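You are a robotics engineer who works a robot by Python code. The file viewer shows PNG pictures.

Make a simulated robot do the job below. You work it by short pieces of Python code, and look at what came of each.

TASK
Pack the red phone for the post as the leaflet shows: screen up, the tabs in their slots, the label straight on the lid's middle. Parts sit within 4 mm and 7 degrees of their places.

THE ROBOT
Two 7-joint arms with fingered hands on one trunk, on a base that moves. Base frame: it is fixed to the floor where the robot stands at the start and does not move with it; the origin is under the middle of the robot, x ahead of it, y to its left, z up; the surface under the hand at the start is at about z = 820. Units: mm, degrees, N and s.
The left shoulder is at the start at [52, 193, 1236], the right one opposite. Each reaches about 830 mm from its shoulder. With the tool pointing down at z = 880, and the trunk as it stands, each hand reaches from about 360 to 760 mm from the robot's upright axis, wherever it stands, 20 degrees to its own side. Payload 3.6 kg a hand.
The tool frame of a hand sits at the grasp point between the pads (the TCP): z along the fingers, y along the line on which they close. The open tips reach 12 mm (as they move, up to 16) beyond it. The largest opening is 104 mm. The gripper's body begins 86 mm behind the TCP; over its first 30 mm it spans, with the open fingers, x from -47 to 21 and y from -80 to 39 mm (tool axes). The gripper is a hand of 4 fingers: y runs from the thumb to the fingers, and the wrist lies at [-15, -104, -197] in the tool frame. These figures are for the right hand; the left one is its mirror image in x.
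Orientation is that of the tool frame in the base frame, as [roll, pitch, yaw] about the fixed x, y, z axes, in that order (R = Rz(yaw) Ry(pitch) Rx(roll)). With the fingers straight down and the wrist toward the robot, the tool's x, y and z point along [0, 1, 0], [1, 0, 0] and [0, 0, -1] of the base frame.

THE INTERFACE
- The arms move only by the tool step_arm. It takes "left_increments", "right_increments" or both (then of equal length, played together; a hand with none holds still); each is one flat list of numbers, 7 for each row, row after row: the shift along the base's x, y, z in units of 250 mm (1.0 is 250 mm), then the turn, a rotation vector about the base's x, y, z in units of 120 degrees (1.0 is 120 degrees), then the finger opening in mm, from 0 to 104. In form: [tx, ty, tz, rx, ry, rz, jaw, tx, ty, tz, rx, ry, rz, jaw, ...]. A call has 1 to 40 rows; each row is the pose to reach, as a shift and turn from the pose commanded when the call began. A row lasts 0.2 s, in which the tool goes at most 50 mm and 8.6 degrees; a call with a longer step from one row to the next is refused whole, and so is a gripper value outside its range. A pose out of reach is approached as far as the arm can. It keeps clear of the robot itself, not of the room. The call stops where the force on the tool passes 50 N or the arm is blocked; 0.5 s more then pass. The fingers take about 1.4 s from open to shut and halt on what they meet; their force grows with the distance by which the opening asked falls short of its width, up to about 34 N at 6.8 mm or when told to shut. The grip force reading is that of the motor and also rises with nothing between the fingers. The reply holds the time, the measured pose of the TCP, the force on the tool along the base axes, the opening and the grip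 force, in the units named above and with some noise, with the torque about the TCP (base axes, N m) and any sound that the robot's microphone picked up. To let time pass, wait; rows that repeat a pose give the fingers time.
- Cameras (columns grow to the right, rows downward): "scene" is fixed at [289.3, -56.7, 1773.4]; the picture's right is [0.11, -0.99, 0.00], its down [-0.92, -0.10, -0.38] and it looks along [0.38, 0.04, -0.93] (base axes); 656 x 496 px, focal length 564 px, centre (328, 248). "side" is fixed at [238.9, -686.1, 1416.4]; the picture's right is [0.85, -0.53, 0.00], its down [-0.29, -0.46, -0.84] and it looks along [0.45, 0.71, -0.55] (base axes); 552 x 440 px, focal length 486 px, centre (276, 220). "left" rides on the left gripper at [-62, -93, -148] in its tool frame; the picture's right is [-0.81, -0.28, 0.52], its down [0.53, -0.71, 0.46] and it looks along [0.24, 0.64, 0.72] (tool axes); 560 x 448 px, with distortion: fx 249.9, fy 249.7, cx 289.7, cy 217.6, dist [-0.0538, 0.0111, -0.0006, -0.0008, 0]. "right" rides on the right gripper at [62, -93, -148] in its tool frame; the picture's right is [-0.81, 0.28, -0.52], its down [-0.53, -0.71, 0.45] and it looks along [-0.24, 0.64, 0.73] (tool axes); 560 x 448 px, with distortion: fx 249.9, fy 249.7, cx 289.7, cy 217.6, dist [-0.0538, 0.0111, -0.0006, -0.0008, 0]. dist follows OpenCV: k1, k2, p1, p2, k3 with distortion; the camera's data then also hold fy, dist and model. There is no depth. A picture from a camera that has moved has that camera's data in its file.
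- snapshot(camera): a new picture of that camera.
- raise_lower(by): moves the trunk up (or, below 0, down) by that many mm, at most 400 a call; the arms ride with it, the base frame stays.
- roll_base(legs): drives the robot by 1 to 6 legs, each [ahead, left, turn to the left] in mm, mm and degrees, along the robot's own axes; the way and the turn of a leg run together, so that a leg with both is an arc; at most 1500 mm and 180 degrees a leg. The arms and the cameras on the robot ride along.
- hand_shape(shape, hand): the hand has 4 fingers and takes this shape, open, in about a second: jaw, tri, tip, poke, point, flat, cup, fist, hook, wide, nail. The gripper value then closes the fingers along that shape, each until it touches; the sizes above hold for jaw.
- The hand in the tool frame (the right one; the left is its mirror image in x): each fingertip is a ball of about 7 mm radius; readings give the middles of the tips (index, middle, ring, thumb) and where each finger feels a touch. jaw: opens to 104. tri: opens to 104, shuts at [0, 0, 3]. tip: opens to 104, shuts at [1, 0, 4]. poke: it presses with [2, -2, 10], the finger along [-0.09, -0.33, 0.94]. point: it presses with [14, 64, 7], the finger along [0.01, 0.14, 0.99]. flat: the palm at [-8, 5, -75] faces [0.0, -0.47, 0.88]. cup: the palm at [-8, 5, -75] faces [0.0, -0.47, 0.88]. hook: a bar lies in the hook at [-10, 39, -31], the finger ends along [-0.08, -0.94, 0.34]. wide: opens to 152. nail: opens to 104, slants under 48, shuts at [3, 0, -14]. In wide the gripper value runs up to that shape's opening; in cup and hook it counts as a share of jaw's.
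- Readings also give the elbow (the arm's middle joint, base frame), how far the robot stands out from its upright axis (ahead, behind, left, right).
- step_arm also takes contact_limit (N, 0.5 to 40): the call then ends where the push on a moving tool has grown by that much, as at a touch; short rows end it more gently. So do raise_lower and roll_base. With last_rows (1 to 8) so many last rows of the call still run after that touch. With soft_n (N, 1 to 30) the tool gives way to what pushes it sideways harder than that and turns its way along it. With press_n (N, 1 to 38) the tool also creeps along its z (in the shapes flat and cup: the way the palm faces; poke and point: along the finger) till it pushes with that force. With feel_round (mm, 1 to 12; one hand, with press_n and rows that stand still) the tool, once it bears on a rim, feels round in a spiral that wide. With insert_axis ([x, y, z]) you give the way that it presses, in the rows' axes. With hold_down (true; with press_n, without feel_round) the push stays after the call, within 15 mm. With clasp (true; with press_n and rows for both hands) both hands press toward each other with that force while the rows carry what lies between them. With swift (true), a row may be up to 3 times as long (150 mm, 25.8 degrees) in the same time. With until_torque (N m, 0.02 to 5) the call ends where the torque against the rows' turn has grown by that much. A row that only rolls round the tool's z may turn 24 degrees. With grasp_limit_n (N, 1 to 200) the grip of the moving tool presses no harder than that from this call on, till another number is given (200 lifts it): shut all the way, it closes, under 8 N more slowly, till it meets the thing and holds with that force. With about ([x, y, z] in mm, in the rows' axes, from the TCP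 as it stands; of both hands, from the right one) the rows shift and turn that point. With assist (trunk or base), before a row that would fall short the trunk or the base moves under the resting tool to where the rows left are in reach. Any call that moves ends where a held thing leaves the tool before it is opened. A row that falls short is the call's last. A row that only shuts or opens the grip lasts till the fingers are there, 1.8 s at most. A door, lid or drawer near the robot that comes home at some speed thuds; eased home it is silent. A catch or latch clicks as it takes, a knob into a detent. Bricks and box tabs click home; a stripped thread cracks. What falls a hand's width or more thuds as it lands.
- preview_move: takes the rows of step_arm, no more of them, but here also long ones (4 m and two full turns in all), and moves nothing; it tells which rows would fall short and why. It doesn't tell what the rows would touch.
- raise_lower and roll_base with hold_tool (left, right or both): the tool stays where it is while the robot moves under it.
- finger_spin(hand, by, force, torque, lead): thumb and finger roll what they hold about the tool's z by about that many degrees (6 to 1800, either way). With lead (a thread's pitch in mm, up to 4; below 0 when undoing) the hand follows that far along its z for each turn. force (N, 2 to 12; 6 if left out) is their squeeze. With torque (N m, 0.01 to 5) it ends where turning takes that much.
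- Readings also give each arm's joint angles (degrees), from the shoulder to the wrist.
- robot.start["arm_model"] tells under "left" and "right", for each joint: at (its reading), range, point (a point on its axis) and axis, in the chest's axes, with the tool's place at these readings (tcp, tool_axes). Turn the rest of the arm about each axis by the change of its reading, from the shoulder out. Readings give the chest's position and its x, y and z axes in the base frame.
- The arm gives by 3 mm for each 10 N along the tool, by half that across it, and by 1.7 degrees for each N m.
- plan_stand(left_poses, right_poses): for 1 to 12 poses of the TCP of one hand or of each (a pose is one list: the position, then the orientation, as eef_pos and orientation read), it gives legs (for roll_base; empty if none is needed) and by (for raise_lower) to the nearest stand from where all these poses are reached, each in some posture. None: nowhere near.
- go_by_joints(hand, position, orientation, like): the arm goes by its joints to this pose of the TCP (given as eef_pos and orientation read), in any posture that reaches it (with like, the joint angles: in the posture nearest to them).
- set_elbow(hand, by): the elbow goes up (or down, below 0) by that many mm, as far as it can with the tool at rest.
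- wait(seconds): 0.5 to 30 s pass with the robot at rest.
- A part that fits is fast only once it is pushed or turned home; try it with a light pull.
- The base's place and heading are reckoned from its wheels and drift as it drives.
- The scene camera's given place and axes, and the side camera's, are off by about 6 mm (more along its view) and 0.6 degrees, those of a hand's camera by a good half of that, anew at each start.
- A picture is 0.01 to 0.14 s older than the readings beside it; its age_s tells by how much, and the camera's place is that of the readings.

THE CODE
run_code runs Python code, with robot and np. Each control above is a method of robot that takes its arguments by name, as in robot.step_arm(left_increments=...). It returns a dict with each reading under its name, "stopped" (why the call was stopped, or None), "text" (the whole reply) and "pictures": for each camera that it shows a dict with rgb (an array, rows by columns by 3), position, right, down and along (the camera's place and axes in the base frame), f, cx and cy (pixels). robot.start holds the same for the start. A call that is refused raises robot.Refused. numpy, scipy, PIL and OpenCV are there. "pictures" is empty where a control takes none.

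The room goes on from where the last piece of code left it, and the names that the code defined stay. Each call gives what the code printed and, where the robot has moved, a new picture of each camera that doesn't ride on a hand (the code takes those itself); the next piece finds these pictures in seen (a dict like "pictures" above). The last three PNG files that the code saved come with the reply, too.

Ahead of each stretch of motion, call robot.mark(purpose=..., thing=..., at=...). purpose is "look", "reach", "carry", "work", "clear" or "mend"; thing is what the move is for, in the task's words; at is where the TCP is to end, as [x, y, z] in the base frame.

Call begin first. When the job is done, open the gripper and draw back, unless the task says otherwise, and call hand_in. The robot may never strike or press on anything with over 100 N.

Request:
begin()

```text
The code runs in /workdir/runs/start0.
t: 0.0
left_eef_pos: [415.2, 195.3, 981.4]
left_orientation: [180.0, 0.0, 89.9]
left_wrist_force: [0.9, -0.6, 0.0]
left_moment: [0.05, 0.01, -0.02]
left_grip_width: 103.7
left_grasp_force: 0.1
left_shape: jaw
left_fingertips: [[-6.0, 57.9, 3.2], [11.5, 58.6, 4.4], [27.9, 59.9, -0.3], [0.3, -58.4, 1.7]]
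left_joint angles: [34.1, 0.4, 4.1, 139.0, 2.3, -114.8, -2.7]
left_elbow: [148.6, 195.9, 938.4]
right_eef_pos: [524.2, -174.6, 1132.7]
right_orientation: [179.9, 0.0, 90.0]
right_wrist_force: [0.0, 0.0, 0.3]
right_moment: [0.03, 0.04, -0.04]
right_grip_width: 103.8
right_grasp_force: 0.2
right_shape: jaw
right_fingertips: [[6.1, 58.5, 3.3], [-11.0, 59.4, 4.3], [-28.3, 58.9, -0.4], [0.1, -58.3, 2.1]]
right_joint angles: [94.3, 45.3, -49.8, 113.3, -123.8, 99.7, -128.2]
right_elbow: [279.7, -398.8, 1184.7]
trunk travel left (down, up): [-464.0, 72.0]
robot x, y, heading: [3.7, -1.9, -0.3]
stands out: [600.0, 260.0, 269.0, 475.0]
chest position: [33.5, -0.2, 1243.4]
chest axes: [[0.9313, 0.0, -0.3643], [0.0, 1.0, 0.0], [0.3643, 0.0, 0.9313]]
at 0 s; pictures: scene, side
```

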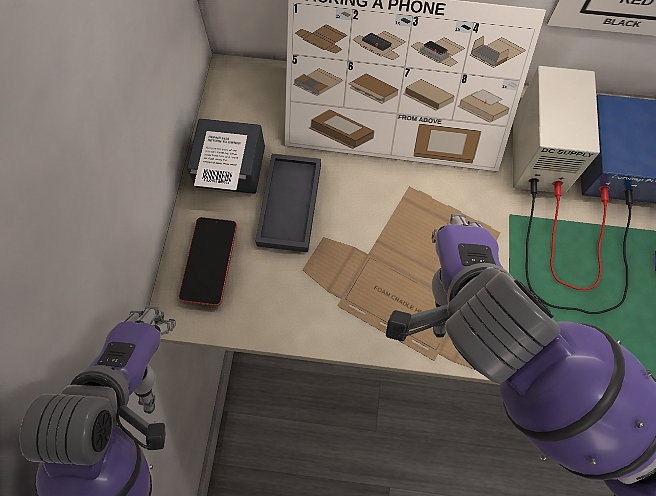

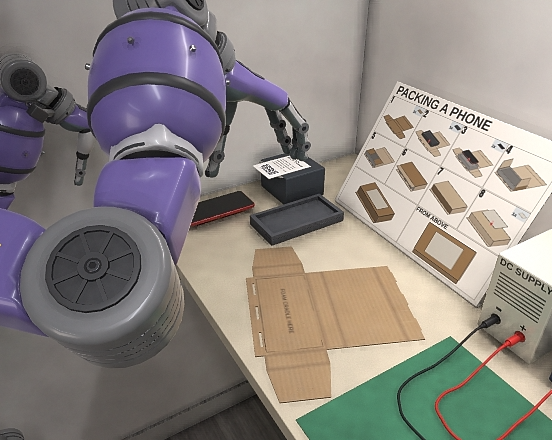

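```python
from PIL import Image
import cv2, os
print(robot.start.keys())
P={}
for c in ['scene','side','left','right']:
    r=robot.snapshot(camera=c)
    P[c]=r['pictures'][c]
    print(c,{k:v for k,v in P[c].items() if k!='rgb'})
def save(img,name,box=None,s=1):
    im=Image.fromarray(np.asarray(img).astype(np.uint8))
    if box: im=im.crop(box)
    if s!=1: im=im.resize((int(im.width*s),int(im.height*s)),Image.LANCZOS)
    im.save(name)
save(P['scene']['rgb'],'a.png',(275,0,555,180),4.5)
save(P['left']['rgb'],'b.png',None,2)
save(P['right']['rgb'],'c.png',None,2)
print(robot.start['arm_model'])
```

```text
dict_keys(['stopped', 'text', 't', 'left_eef_pos', 'left_orientation', 'left_wrist_force', 'left_moment', 'left_grip_width', 'left_grasp_force', 'left_shape', 'left_fingertips', 'left_joint angles', 'left_elbow', 'right_eef_pos', 'right_orientation', 'right_wrist_force', 'right_moment', 'right_grip_width', 'right_grasp_force', 'right_shape', 'right_fingertips', 'right_joint angles', 'right_elbow', 'trunk travel left (down, up)', 'robot x, y, heading', 'stands out', 'chest position', 'chest axes', 'pictures', 'arm_model'])
scene {'position': array([ 289.3,  -56.7, 1773.4]), 'right': array([ 0.1064, -0.9943,  0.    ]), 'down': array([-0.9202, -0.0985, -0.3789]), 'along': array([ 0.3768,  0.0403, -0.9254]), 'f': 563.8, 'cx': 328.0, 'cy': 248.0, 'age_s': 0.106}
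side {'position': array([ 238.9, -686.1, 1416.4]), 'right': array([ 0.8472, -0.5313,  0.    ]), 'down': array([-0.2901, -0.4626, -0.8378]), 'along': array([ 0.4451,  0.7097, -0.546 ]), 'f': 485.8, 'cx': 276.0, 'cy': 220.0, 'age_s': 0.095}
left {'position': array([ 320.8,  132.9, 1128.3]), 'right': array([-0.2763, -0.8103, -0.5169]), 'down': array([-0.7138,  0.5331, -0.4542]), 'along': array([ 0.6436,  0.2434, -0.7256]), 'f': 249.9, 'cx': 289.7, 'cy': 217.6, 'fy': 249.7, 'dist': array([-0.0538,  0.0111, -0.0006, -0.0008,  0.    ]), 'model': 'radial', 'age_s': 0.019}
right {'position': array([ 430.1, -109.6, 1280.2]), 'right': array([ 0.2744, -0.8099,  0.5184]), 'down': array([-0.7126, -0.5332, -0.456 ]), 'along': array([ 0.6458, -0.2443, -0.7234]), 'f': 249.9, 'cx': 289.7, 'cy': 217.6, 'fy': 249.7, 'dist': array([-0.0538,  0.0111, -0.0006, -0.0008,  0.    ]), 'model': 'radial', 'age_s': 0.039}
{'left': {'at': [34.07, 0.4, 4.14, 138.99, 2.28, -114.79, -2.66], 'range': [[-66.0, 170.0], [-23.0, 147.0], [-147.0, 147.0], [2.0, 144.0], [-164.0, 164.0], [-115.0, 115.0], [-172.0, 172.0]], 'point': [[20.0, 124.6, 0.0], [20.0, 192.6, 0.0], [72.4, 193.3, -77.5], [218.9, 196.9, -242.1], [258.8, 202.5, -154.2], [282.1, 210.8, 40.0], [328.9, 210.8, 11.1]], 'axis': [[0.0, -1.0, 0.0], [0.8283, 0.0, 0.5603], [-0.5602, -0.007, 0.8283], [0.0638, -0.9974, 0.0347], [-0.1192, -0.0421, -0.992], [0.0243, -0.9989, 0.0395], [-0.8511, 0.0, 0.525]], 'slides': [False, False, False, False, False, False, False], 'tcp': [451.1, 195.8, -105.7], 'tool_axes': [[0.0, 1.0, 0.0], [0.9315, 0.0, 0.3638], [0.3638, 0.0, -0.9315]]}, 'right': {'at': [94.32, 45.33, -49.83, 113.26, -123.75, 99.68, -128.24], 'range': [[-66.0, 170.0], [-23.0, 147.0], [-147.0, 147.0], [2.0, 144.0], [-164.0, 164.0], [-115.0, 115.0], [-172.0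, 172.0]], 'point': [[20.0, -124.6, 0.0], [20.0, -192.6, 0.0], [85.6, -259.2, 5.0], [253.1, -398.8, 36.5], [293.8, -340.3, 101.8], [328.3, -188.6, 220.8], [375.2, -188.6, 192.0]], 'axis': [[0.0, -1.0, 0.0], [0.0754, 0.0, -0.9972], [0.7011, -0.7111, 0.053], [-0.515, -0.4535, 0.7274], [0.1763, 0.7745, 0.6076], [-0.4114, 0.6187, -0.6693], [0.8519, -0.0002, -0.5238]], 'slides': [False, False, False, False, False, False, False], 'tcp': [497.6, -173.7, 75.3], 'tool_axes': [[0.0, 1.0, -0.0003], [0.931, 0.0001, 0.3651], [0.3651, -0.0003, -0.931]]}}
at 0 s; pictures: a.png, b.png, c.png
```

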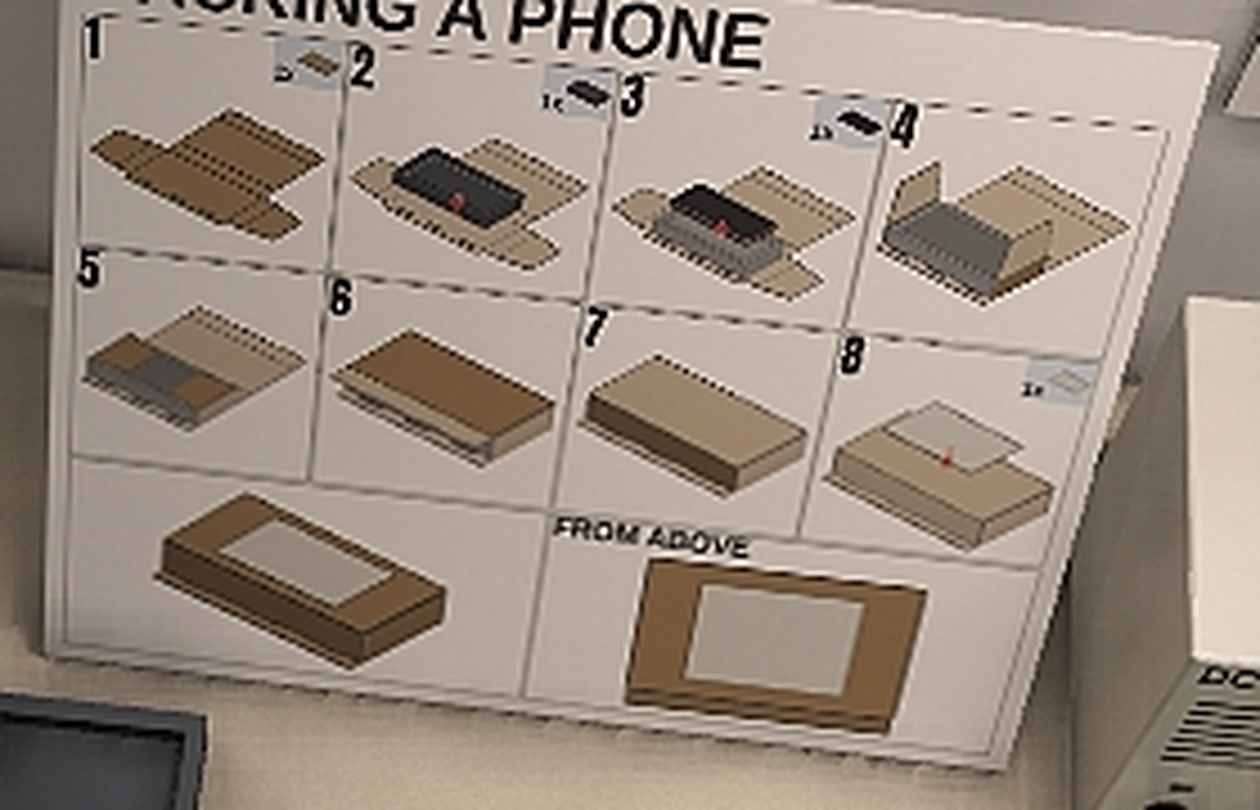

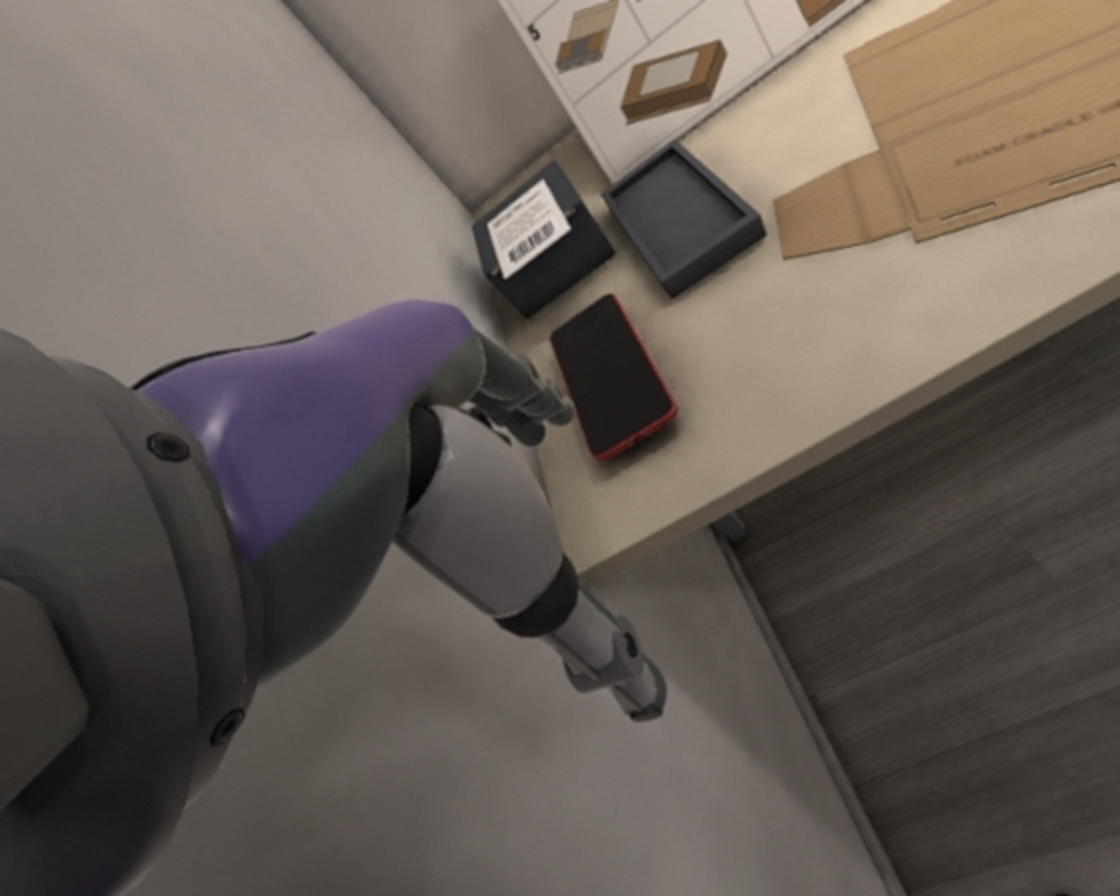

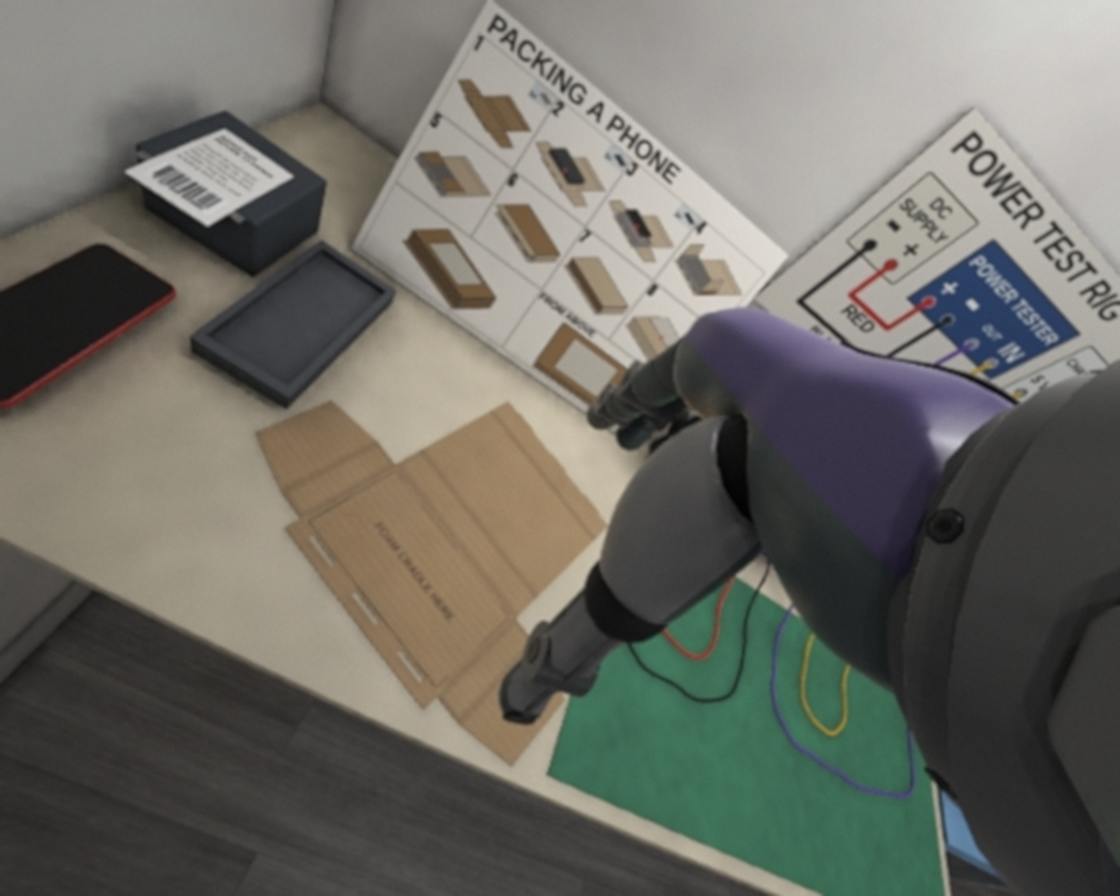

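```python
def avg(c,n=6):
    ims=[]
    for i in range(n):
        p=robot.snapshot(camera=c)['pictures'][c]
        ims.append(p['rgb'].astype(float))
    p=dict(p); p['rgb']=np.clip(np.mean(ims,0),0,255).astype(np.uint8)
    return p
P0={c:avg(c) for c in ['scene','side','left','right']}
save(P0['side']['rgb'],'a.png',(330,70,552,310),5)
save(P0['side']['rgb'],'b.png',(180,140,440,410),4.5)
save(P0['scene']['rgb'],'c.png',(150,100,520,380),3.6)
```

```text
at 0 s; pictures: a.png, b.png, c.png
```

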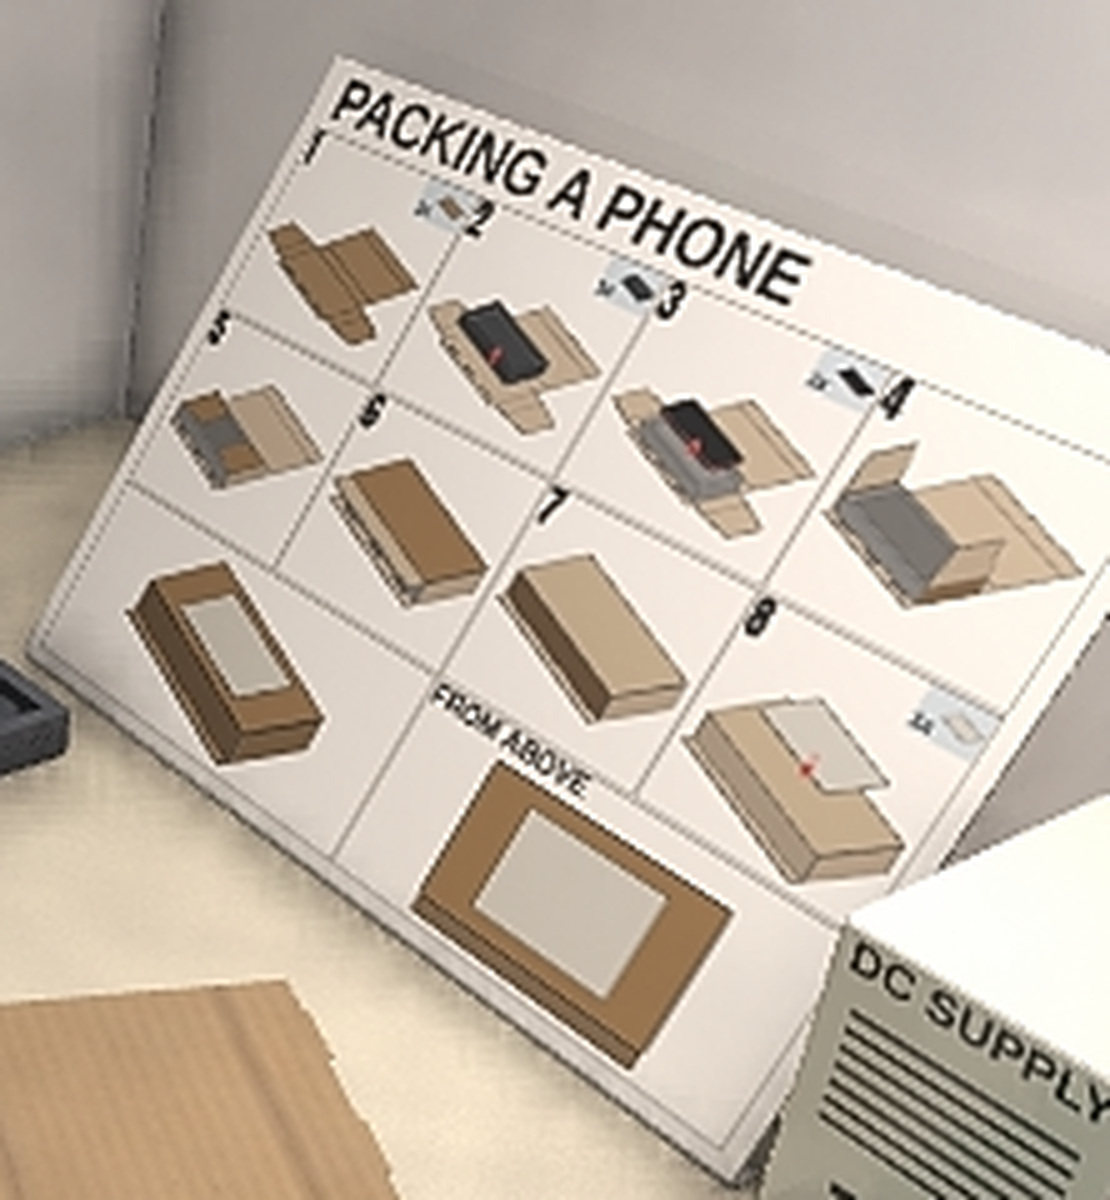

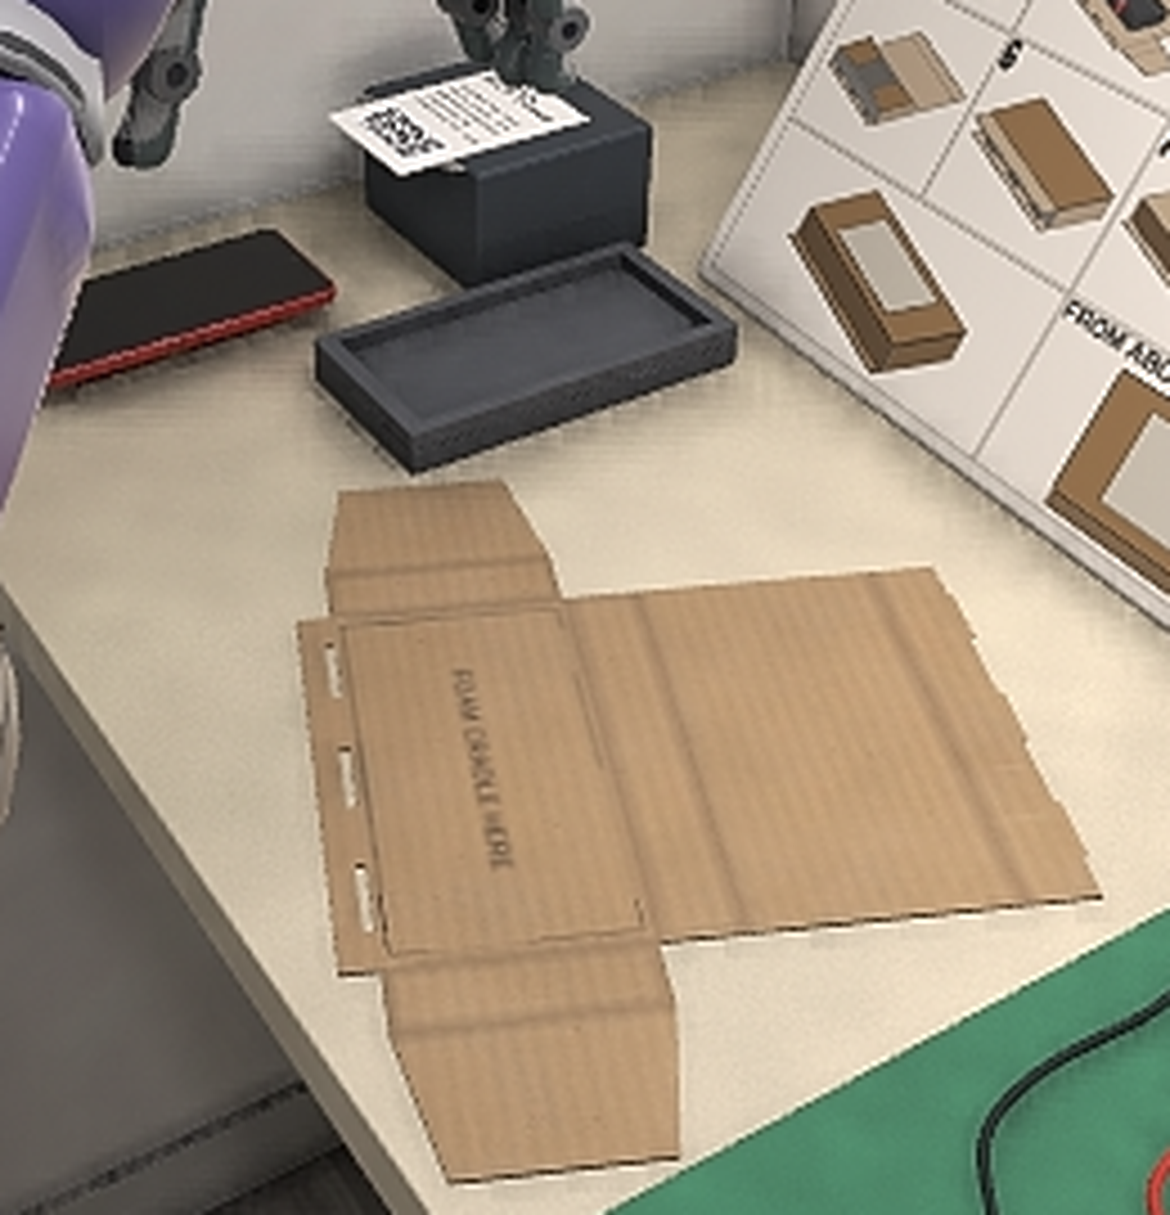

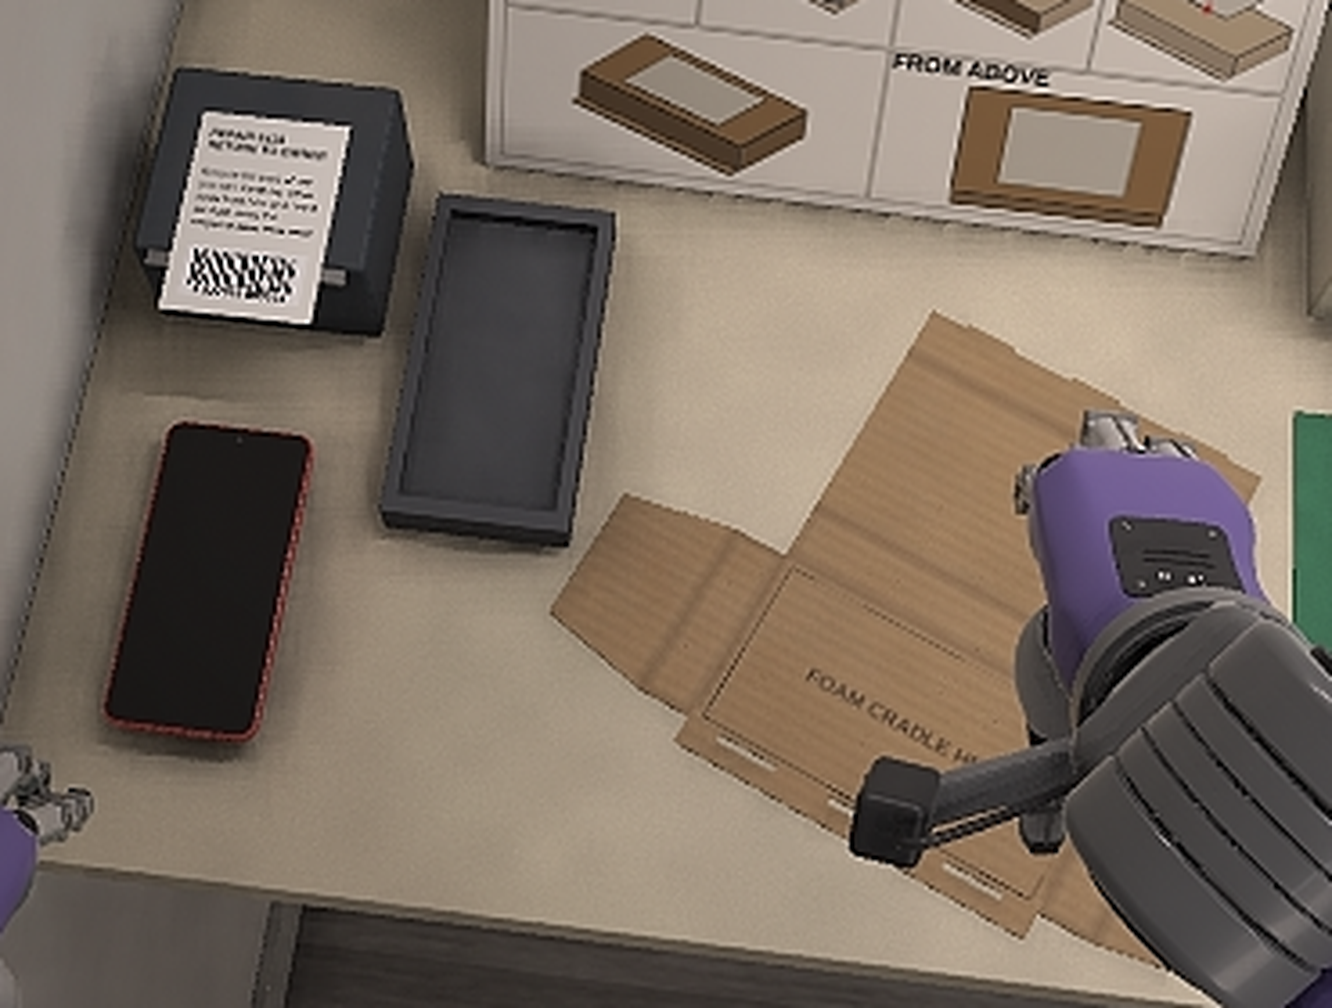

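```python
from scipy.spatial.transform import Rotation as Rot
from PIL import ImageDraw
def proj(p,X):
    X=np.asarray(X,float); d=X-p['position']
    x=d@p['right']; y=d@p['down']; z=d@p['along']
    x=x/z; y=y/z
    if 'dist' in p:
        k1,k2,p1,p2,k3=p['dist']; r2=x*x+y*y
        f=1+k1*r2+k2*r2*r2+k3*r2**3
        x,y=x*f+2*p1*x*y+p2*(r2+2*x*x), y*f+p1*(r2+2*y*y)+2*p2*x*y
    return np.stack([p['cx']+p['f']*x, p['cy']+p.get('fy',p['f'])*y],-1)
def ray(p,uv):
    u,v=uv
    x=(u-p['cx'])/p['f']; y=(v-p['cy'])/p.get('fy',p['f'])
    if 'dist' in p:
        k1,k2,p1,p2,k3=p['dist']; x0,y0=x,y
        for i in range(20):
            r2=x*x+y*y; f=1+k1*r2+k2*r2*r2+k3*r2**3
            x,y=(x0-2*p1*x*y-p2*(r2+2*x*x))/f,(y0-p1*(r2+2*y*y)-2*p2*x*y)/f
    d=x*p['right']+y*p['down']+p['along']
    return d/np.linalg.norm(d)
def onz(p,uv,z):
    d=ray(p,uv); return p['position']+d*(z-p['position'][2])/d[2]
def tri(obs):
    A=np.zeros((3,3)); b=np.zeros(3)
    for p,uv in obs:
        d=ray(p,uv); M=np.eye(3)-np.outer(d,d); A+=M; b+=M@p['position']
    X=np.linalg.solve(A,b)
    return X,[np.round(proj(p,X)-np.array(uv),1) for p,uv in obs]
def ortho(p,z,xr,yr,s=2,grid=50,name=None):
    # image: up=+x, left=+y
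    xs=np.arange(xr[1],xr[0],-1/s); ys=np.arange(yr[1],yr[0],-1/s)
    Y,X=np.meshgrid(ys,xs)
    uv=proj(p,np.stack([X,Y,np.full_like(X,z)],-1)).astype(np.float32)
    im=cv2.remap(p['rgb'],uv[...,0]-0.5,uv[...,1]-0.5,cv2.INTER_CUBIC)
    im=Image.fromarray(im); d=ImageDraw.Draw(im,'RGBA')
    if grid:
        for x in range(int(np.ceil(xr[0]/grid))*grid,int(xr[1])+1,grid):
            d.line([(0,(xr[1]-x)*s),(im.width,(xr[1]-x)*s)],fill=(0,255,255,70)); d.text((2,(xr[1]-x)*s),str(x),fill=(0,255,255))
        for y in range(int(np.ceil(yr[0]/grid))*grid,int(yr[1])+1,grid):
            d.line([((yr[1]-y)*s,0),((yr[1]-y)*s,im.height)],fill=(0,255,255,70)); d.text(((yr[1]-y)*s+2,2),str(y),fill=(0,255,255))
    if name: im.save(name)
    return im
ortho(P0['scene'],820,(420,950),(-400,300),1.8,name='a.png')
ortho(P0['side'],820,(420,950),(-400,300),1.8,name='b.png')
ortho(P0['right'],820,(420,950),(-400,300),1.8,name='c.png')
```

```text
at 0 s; pictures: a.png, b.png, c.png
```

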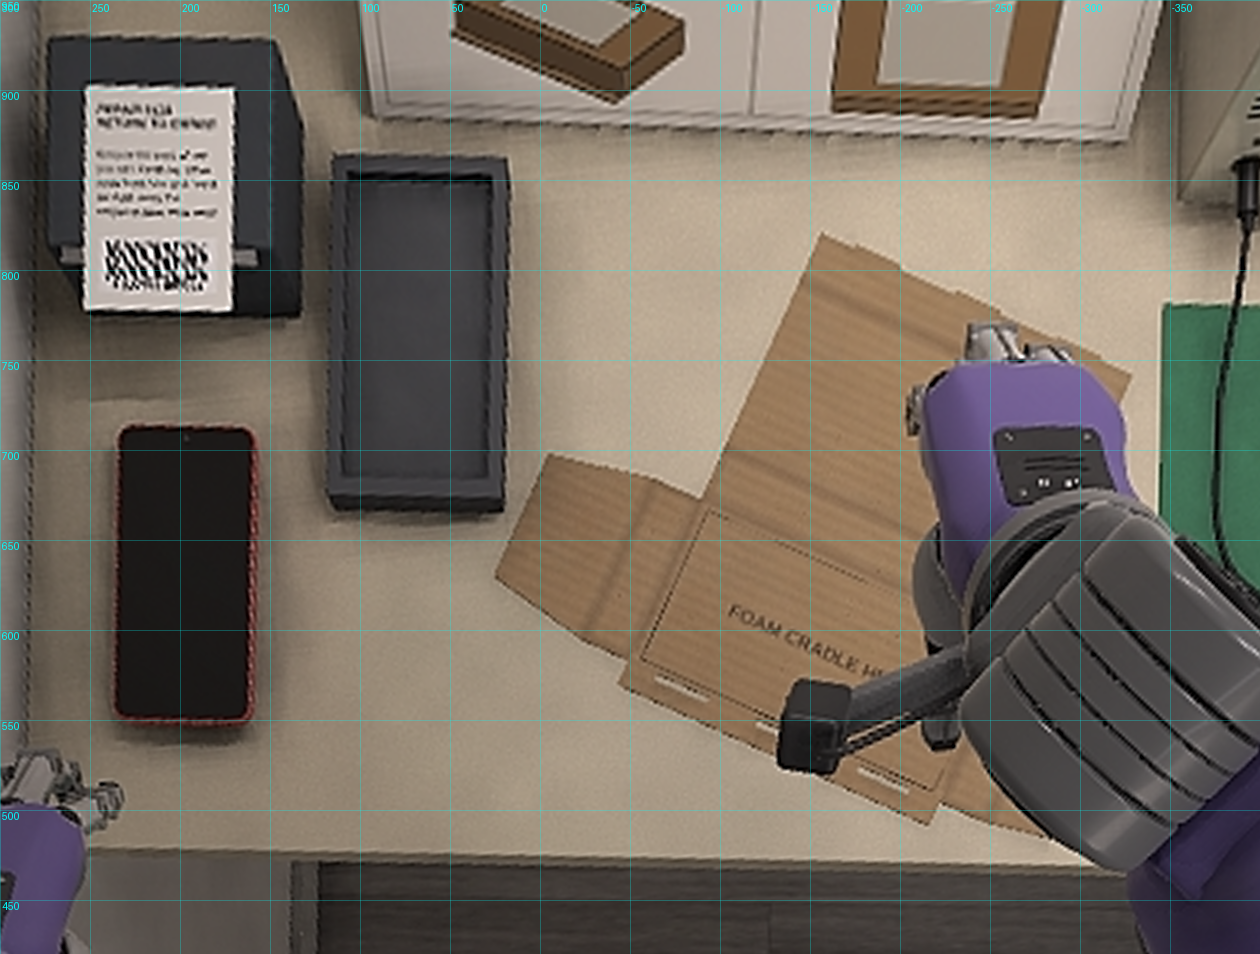

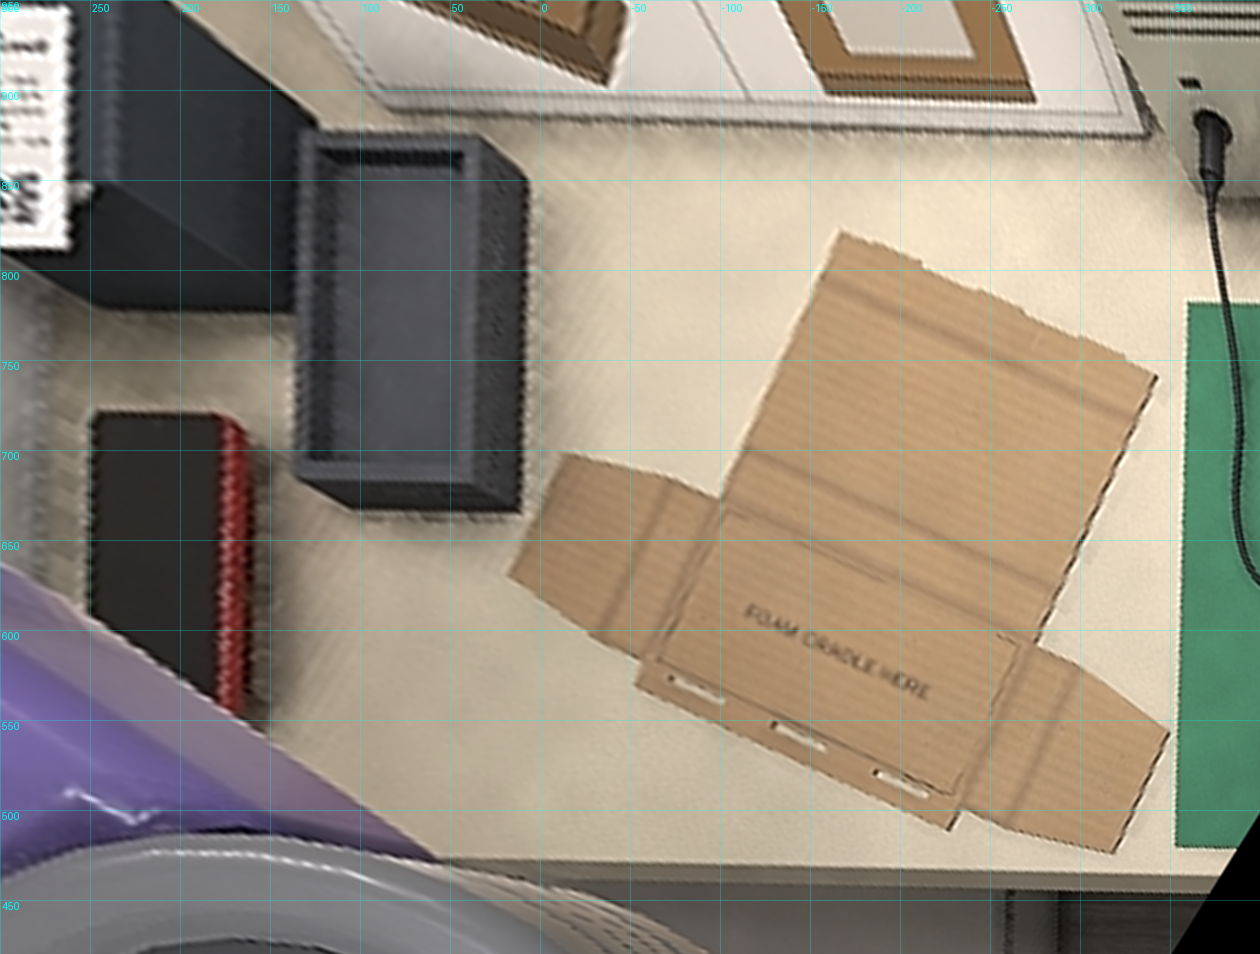

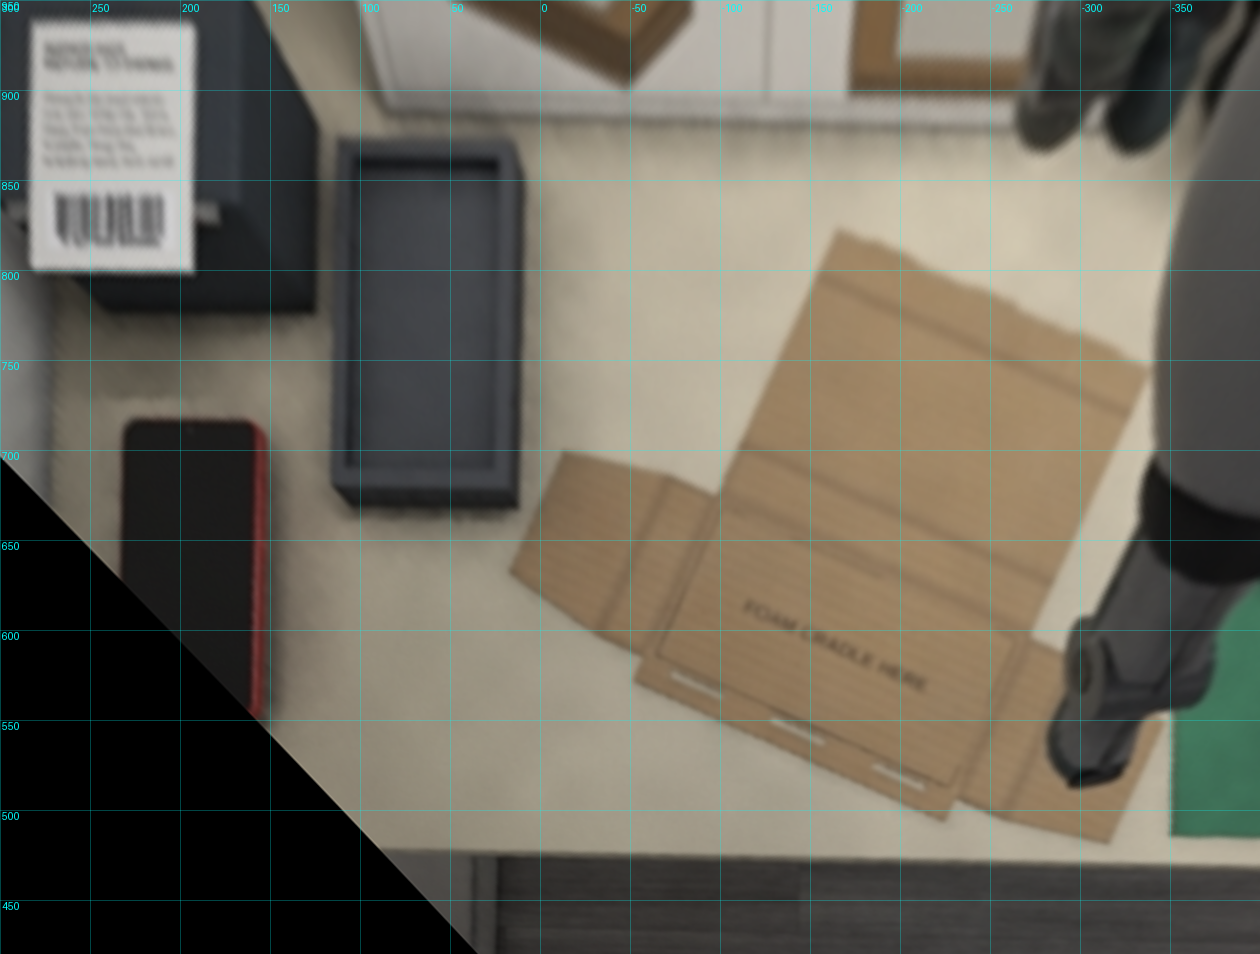

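```python
def crop(p,box,s,name=None,step=10,marks=None,gamma=1.0):
    img=p['rgb'] if isinstance(p,dict) else p
    if gamma!=1: img=(255*(img/255.)**gamma).astype(np.uint8)
    im=Image.fromarray(img).crop(box); im=im.resize((int(im.width*s),int(im.height*s)),Image.BICUBIC)
    d=ImageDraw.Draw(im,'RGBA')
    if step:
        for u in range(int(np.ceil(box[0]/step))*step,box[2],step):
            d.line([((u-box[0])*s,0),((u-box[0])*s,8)],fill=(0,255,255,255)); d.text(((u-box[0])*s+2,8),str(u),fill=(0,255,255))
        for v in range(int(np.ceil(box[1]/step))*step,box[3],step):
            d.line([(0,(v-box[1])*s),(8,(v-box[1])*s)],fill=(0,255,255,255)); d.text((10,(v-box[1])*s-4),str(v),fill=(0,255,255))
    if marks is not None:
        for m in marks:
            x,y=(m[0]-box[0])*s,(m[1]-box[1])*s
            d.ellipse([x-2,y-2,x+2,y+2],fill=(255,0,255,255))
    if name: im.save(name)
    return im
crop(P0['side'],(240,235,440,415),6,'a.png')
crop(P0['right'],(120,190,320,395),6,'b.png')
crop(P0['left'],(370,0,560,145),6,'c.png')
```

```text
at 0 s; pictures: a.png, b.png, c.png
```

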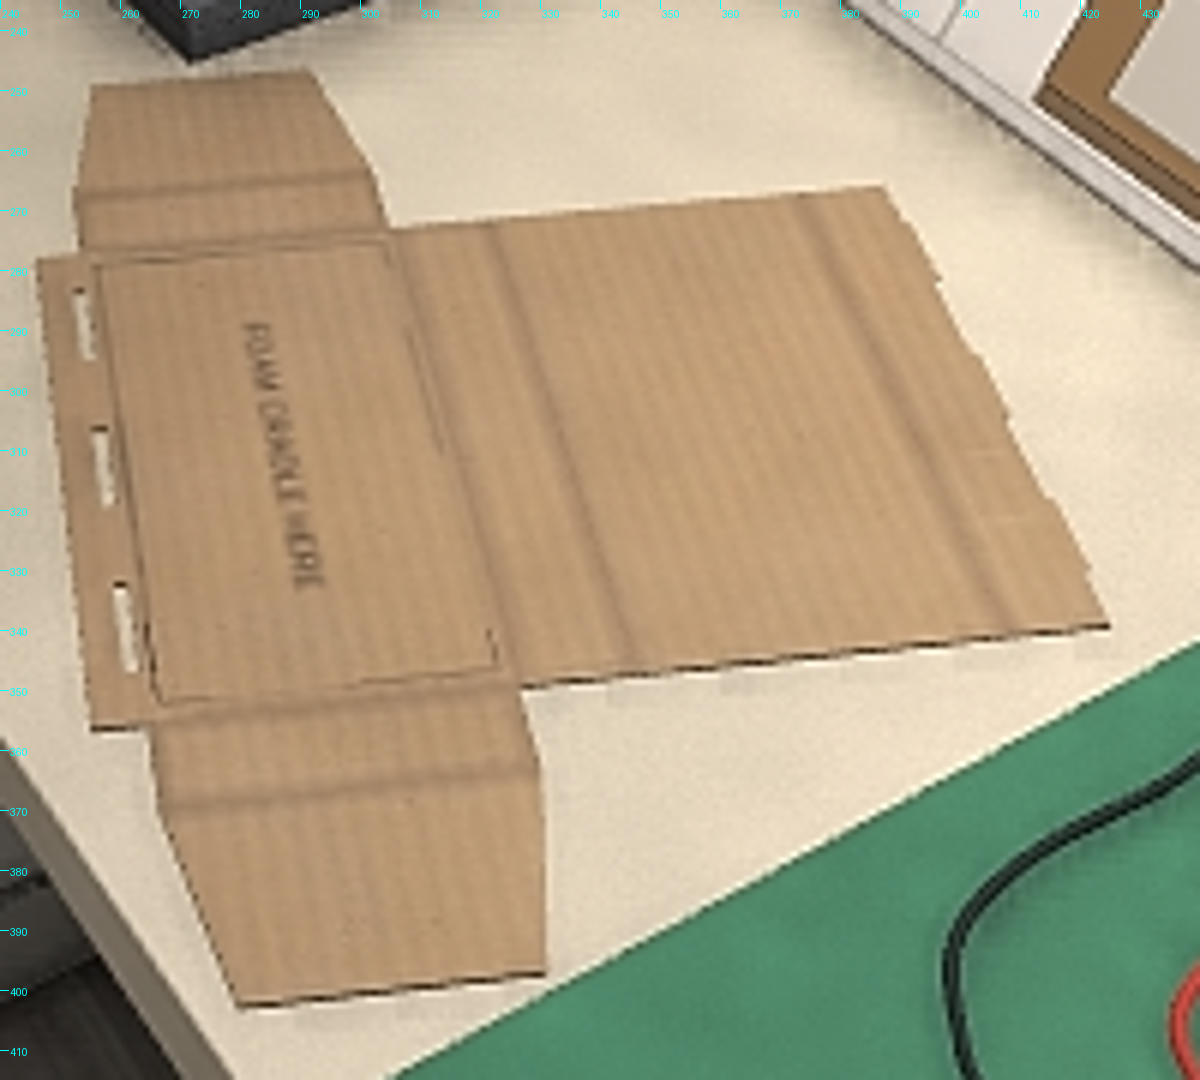

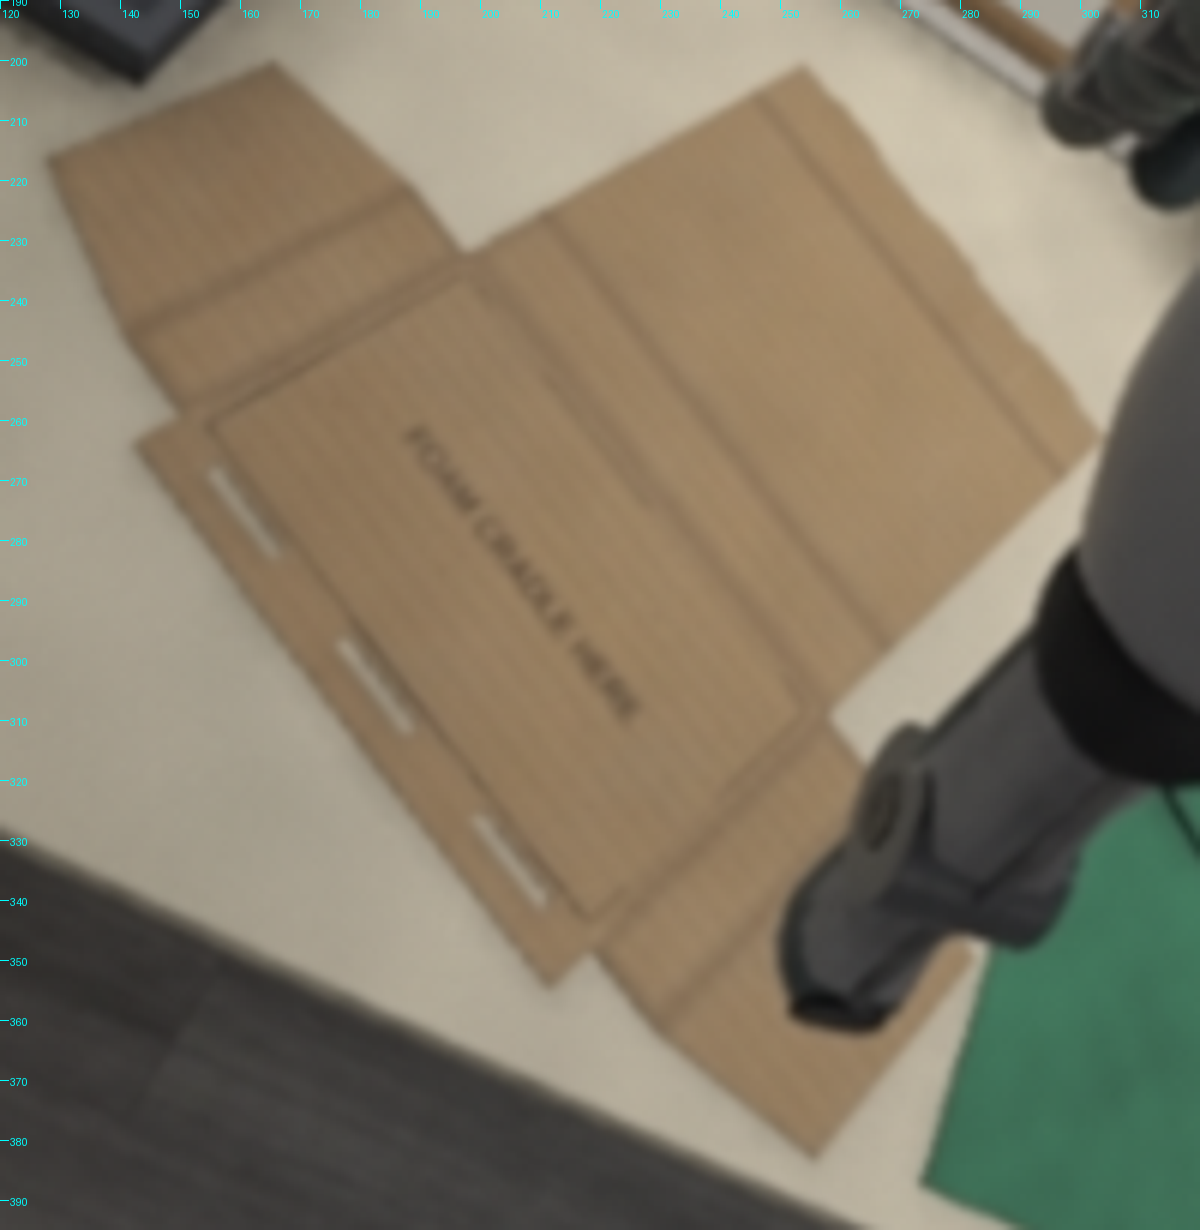

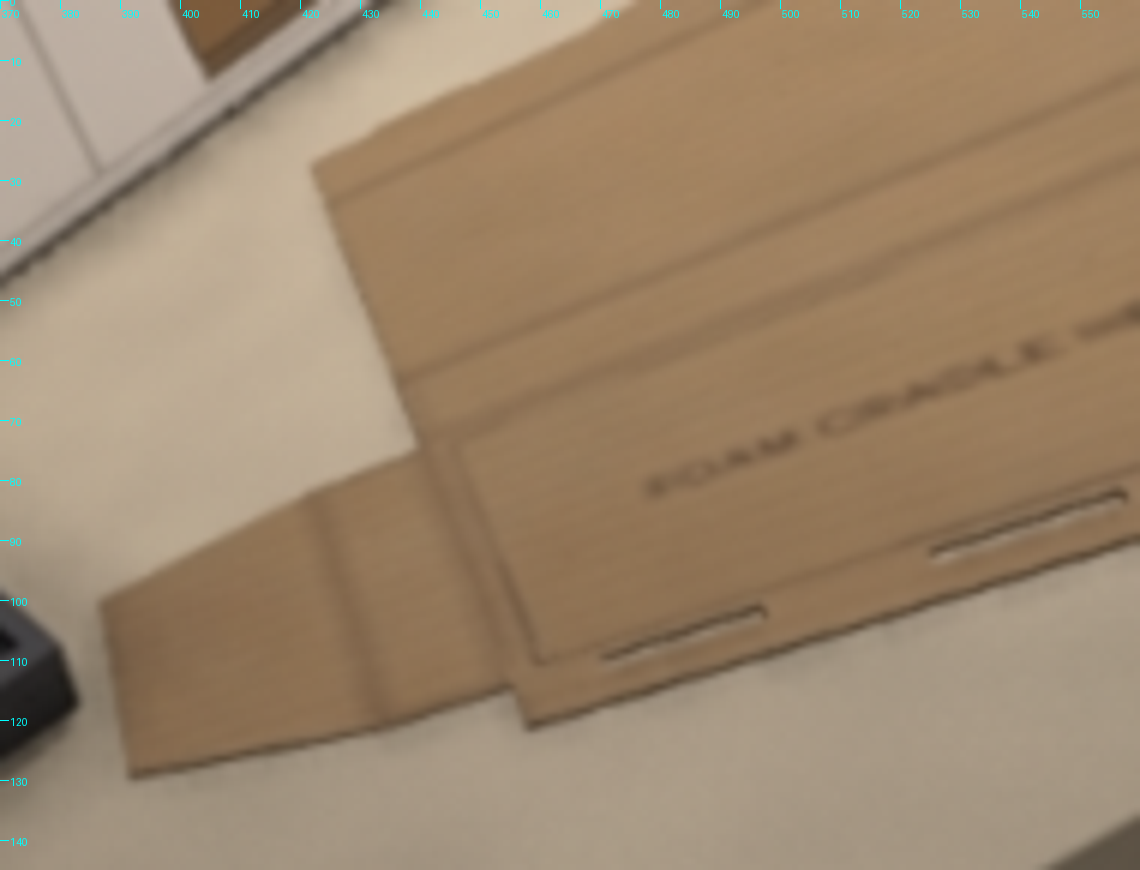

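```python
crop(P0['scene'],(170,110,330,315),6,'a.png',gamma=0.7)
crop(P0['right'],(0,45,205,215),6,'b.png',gamma=0.7)
crop(P0['left'],(225,60,395,240),6.5,'c.png',gamma=0.7)
```

```text
at 0 s; pictures: a.png, b.png, c.png
```

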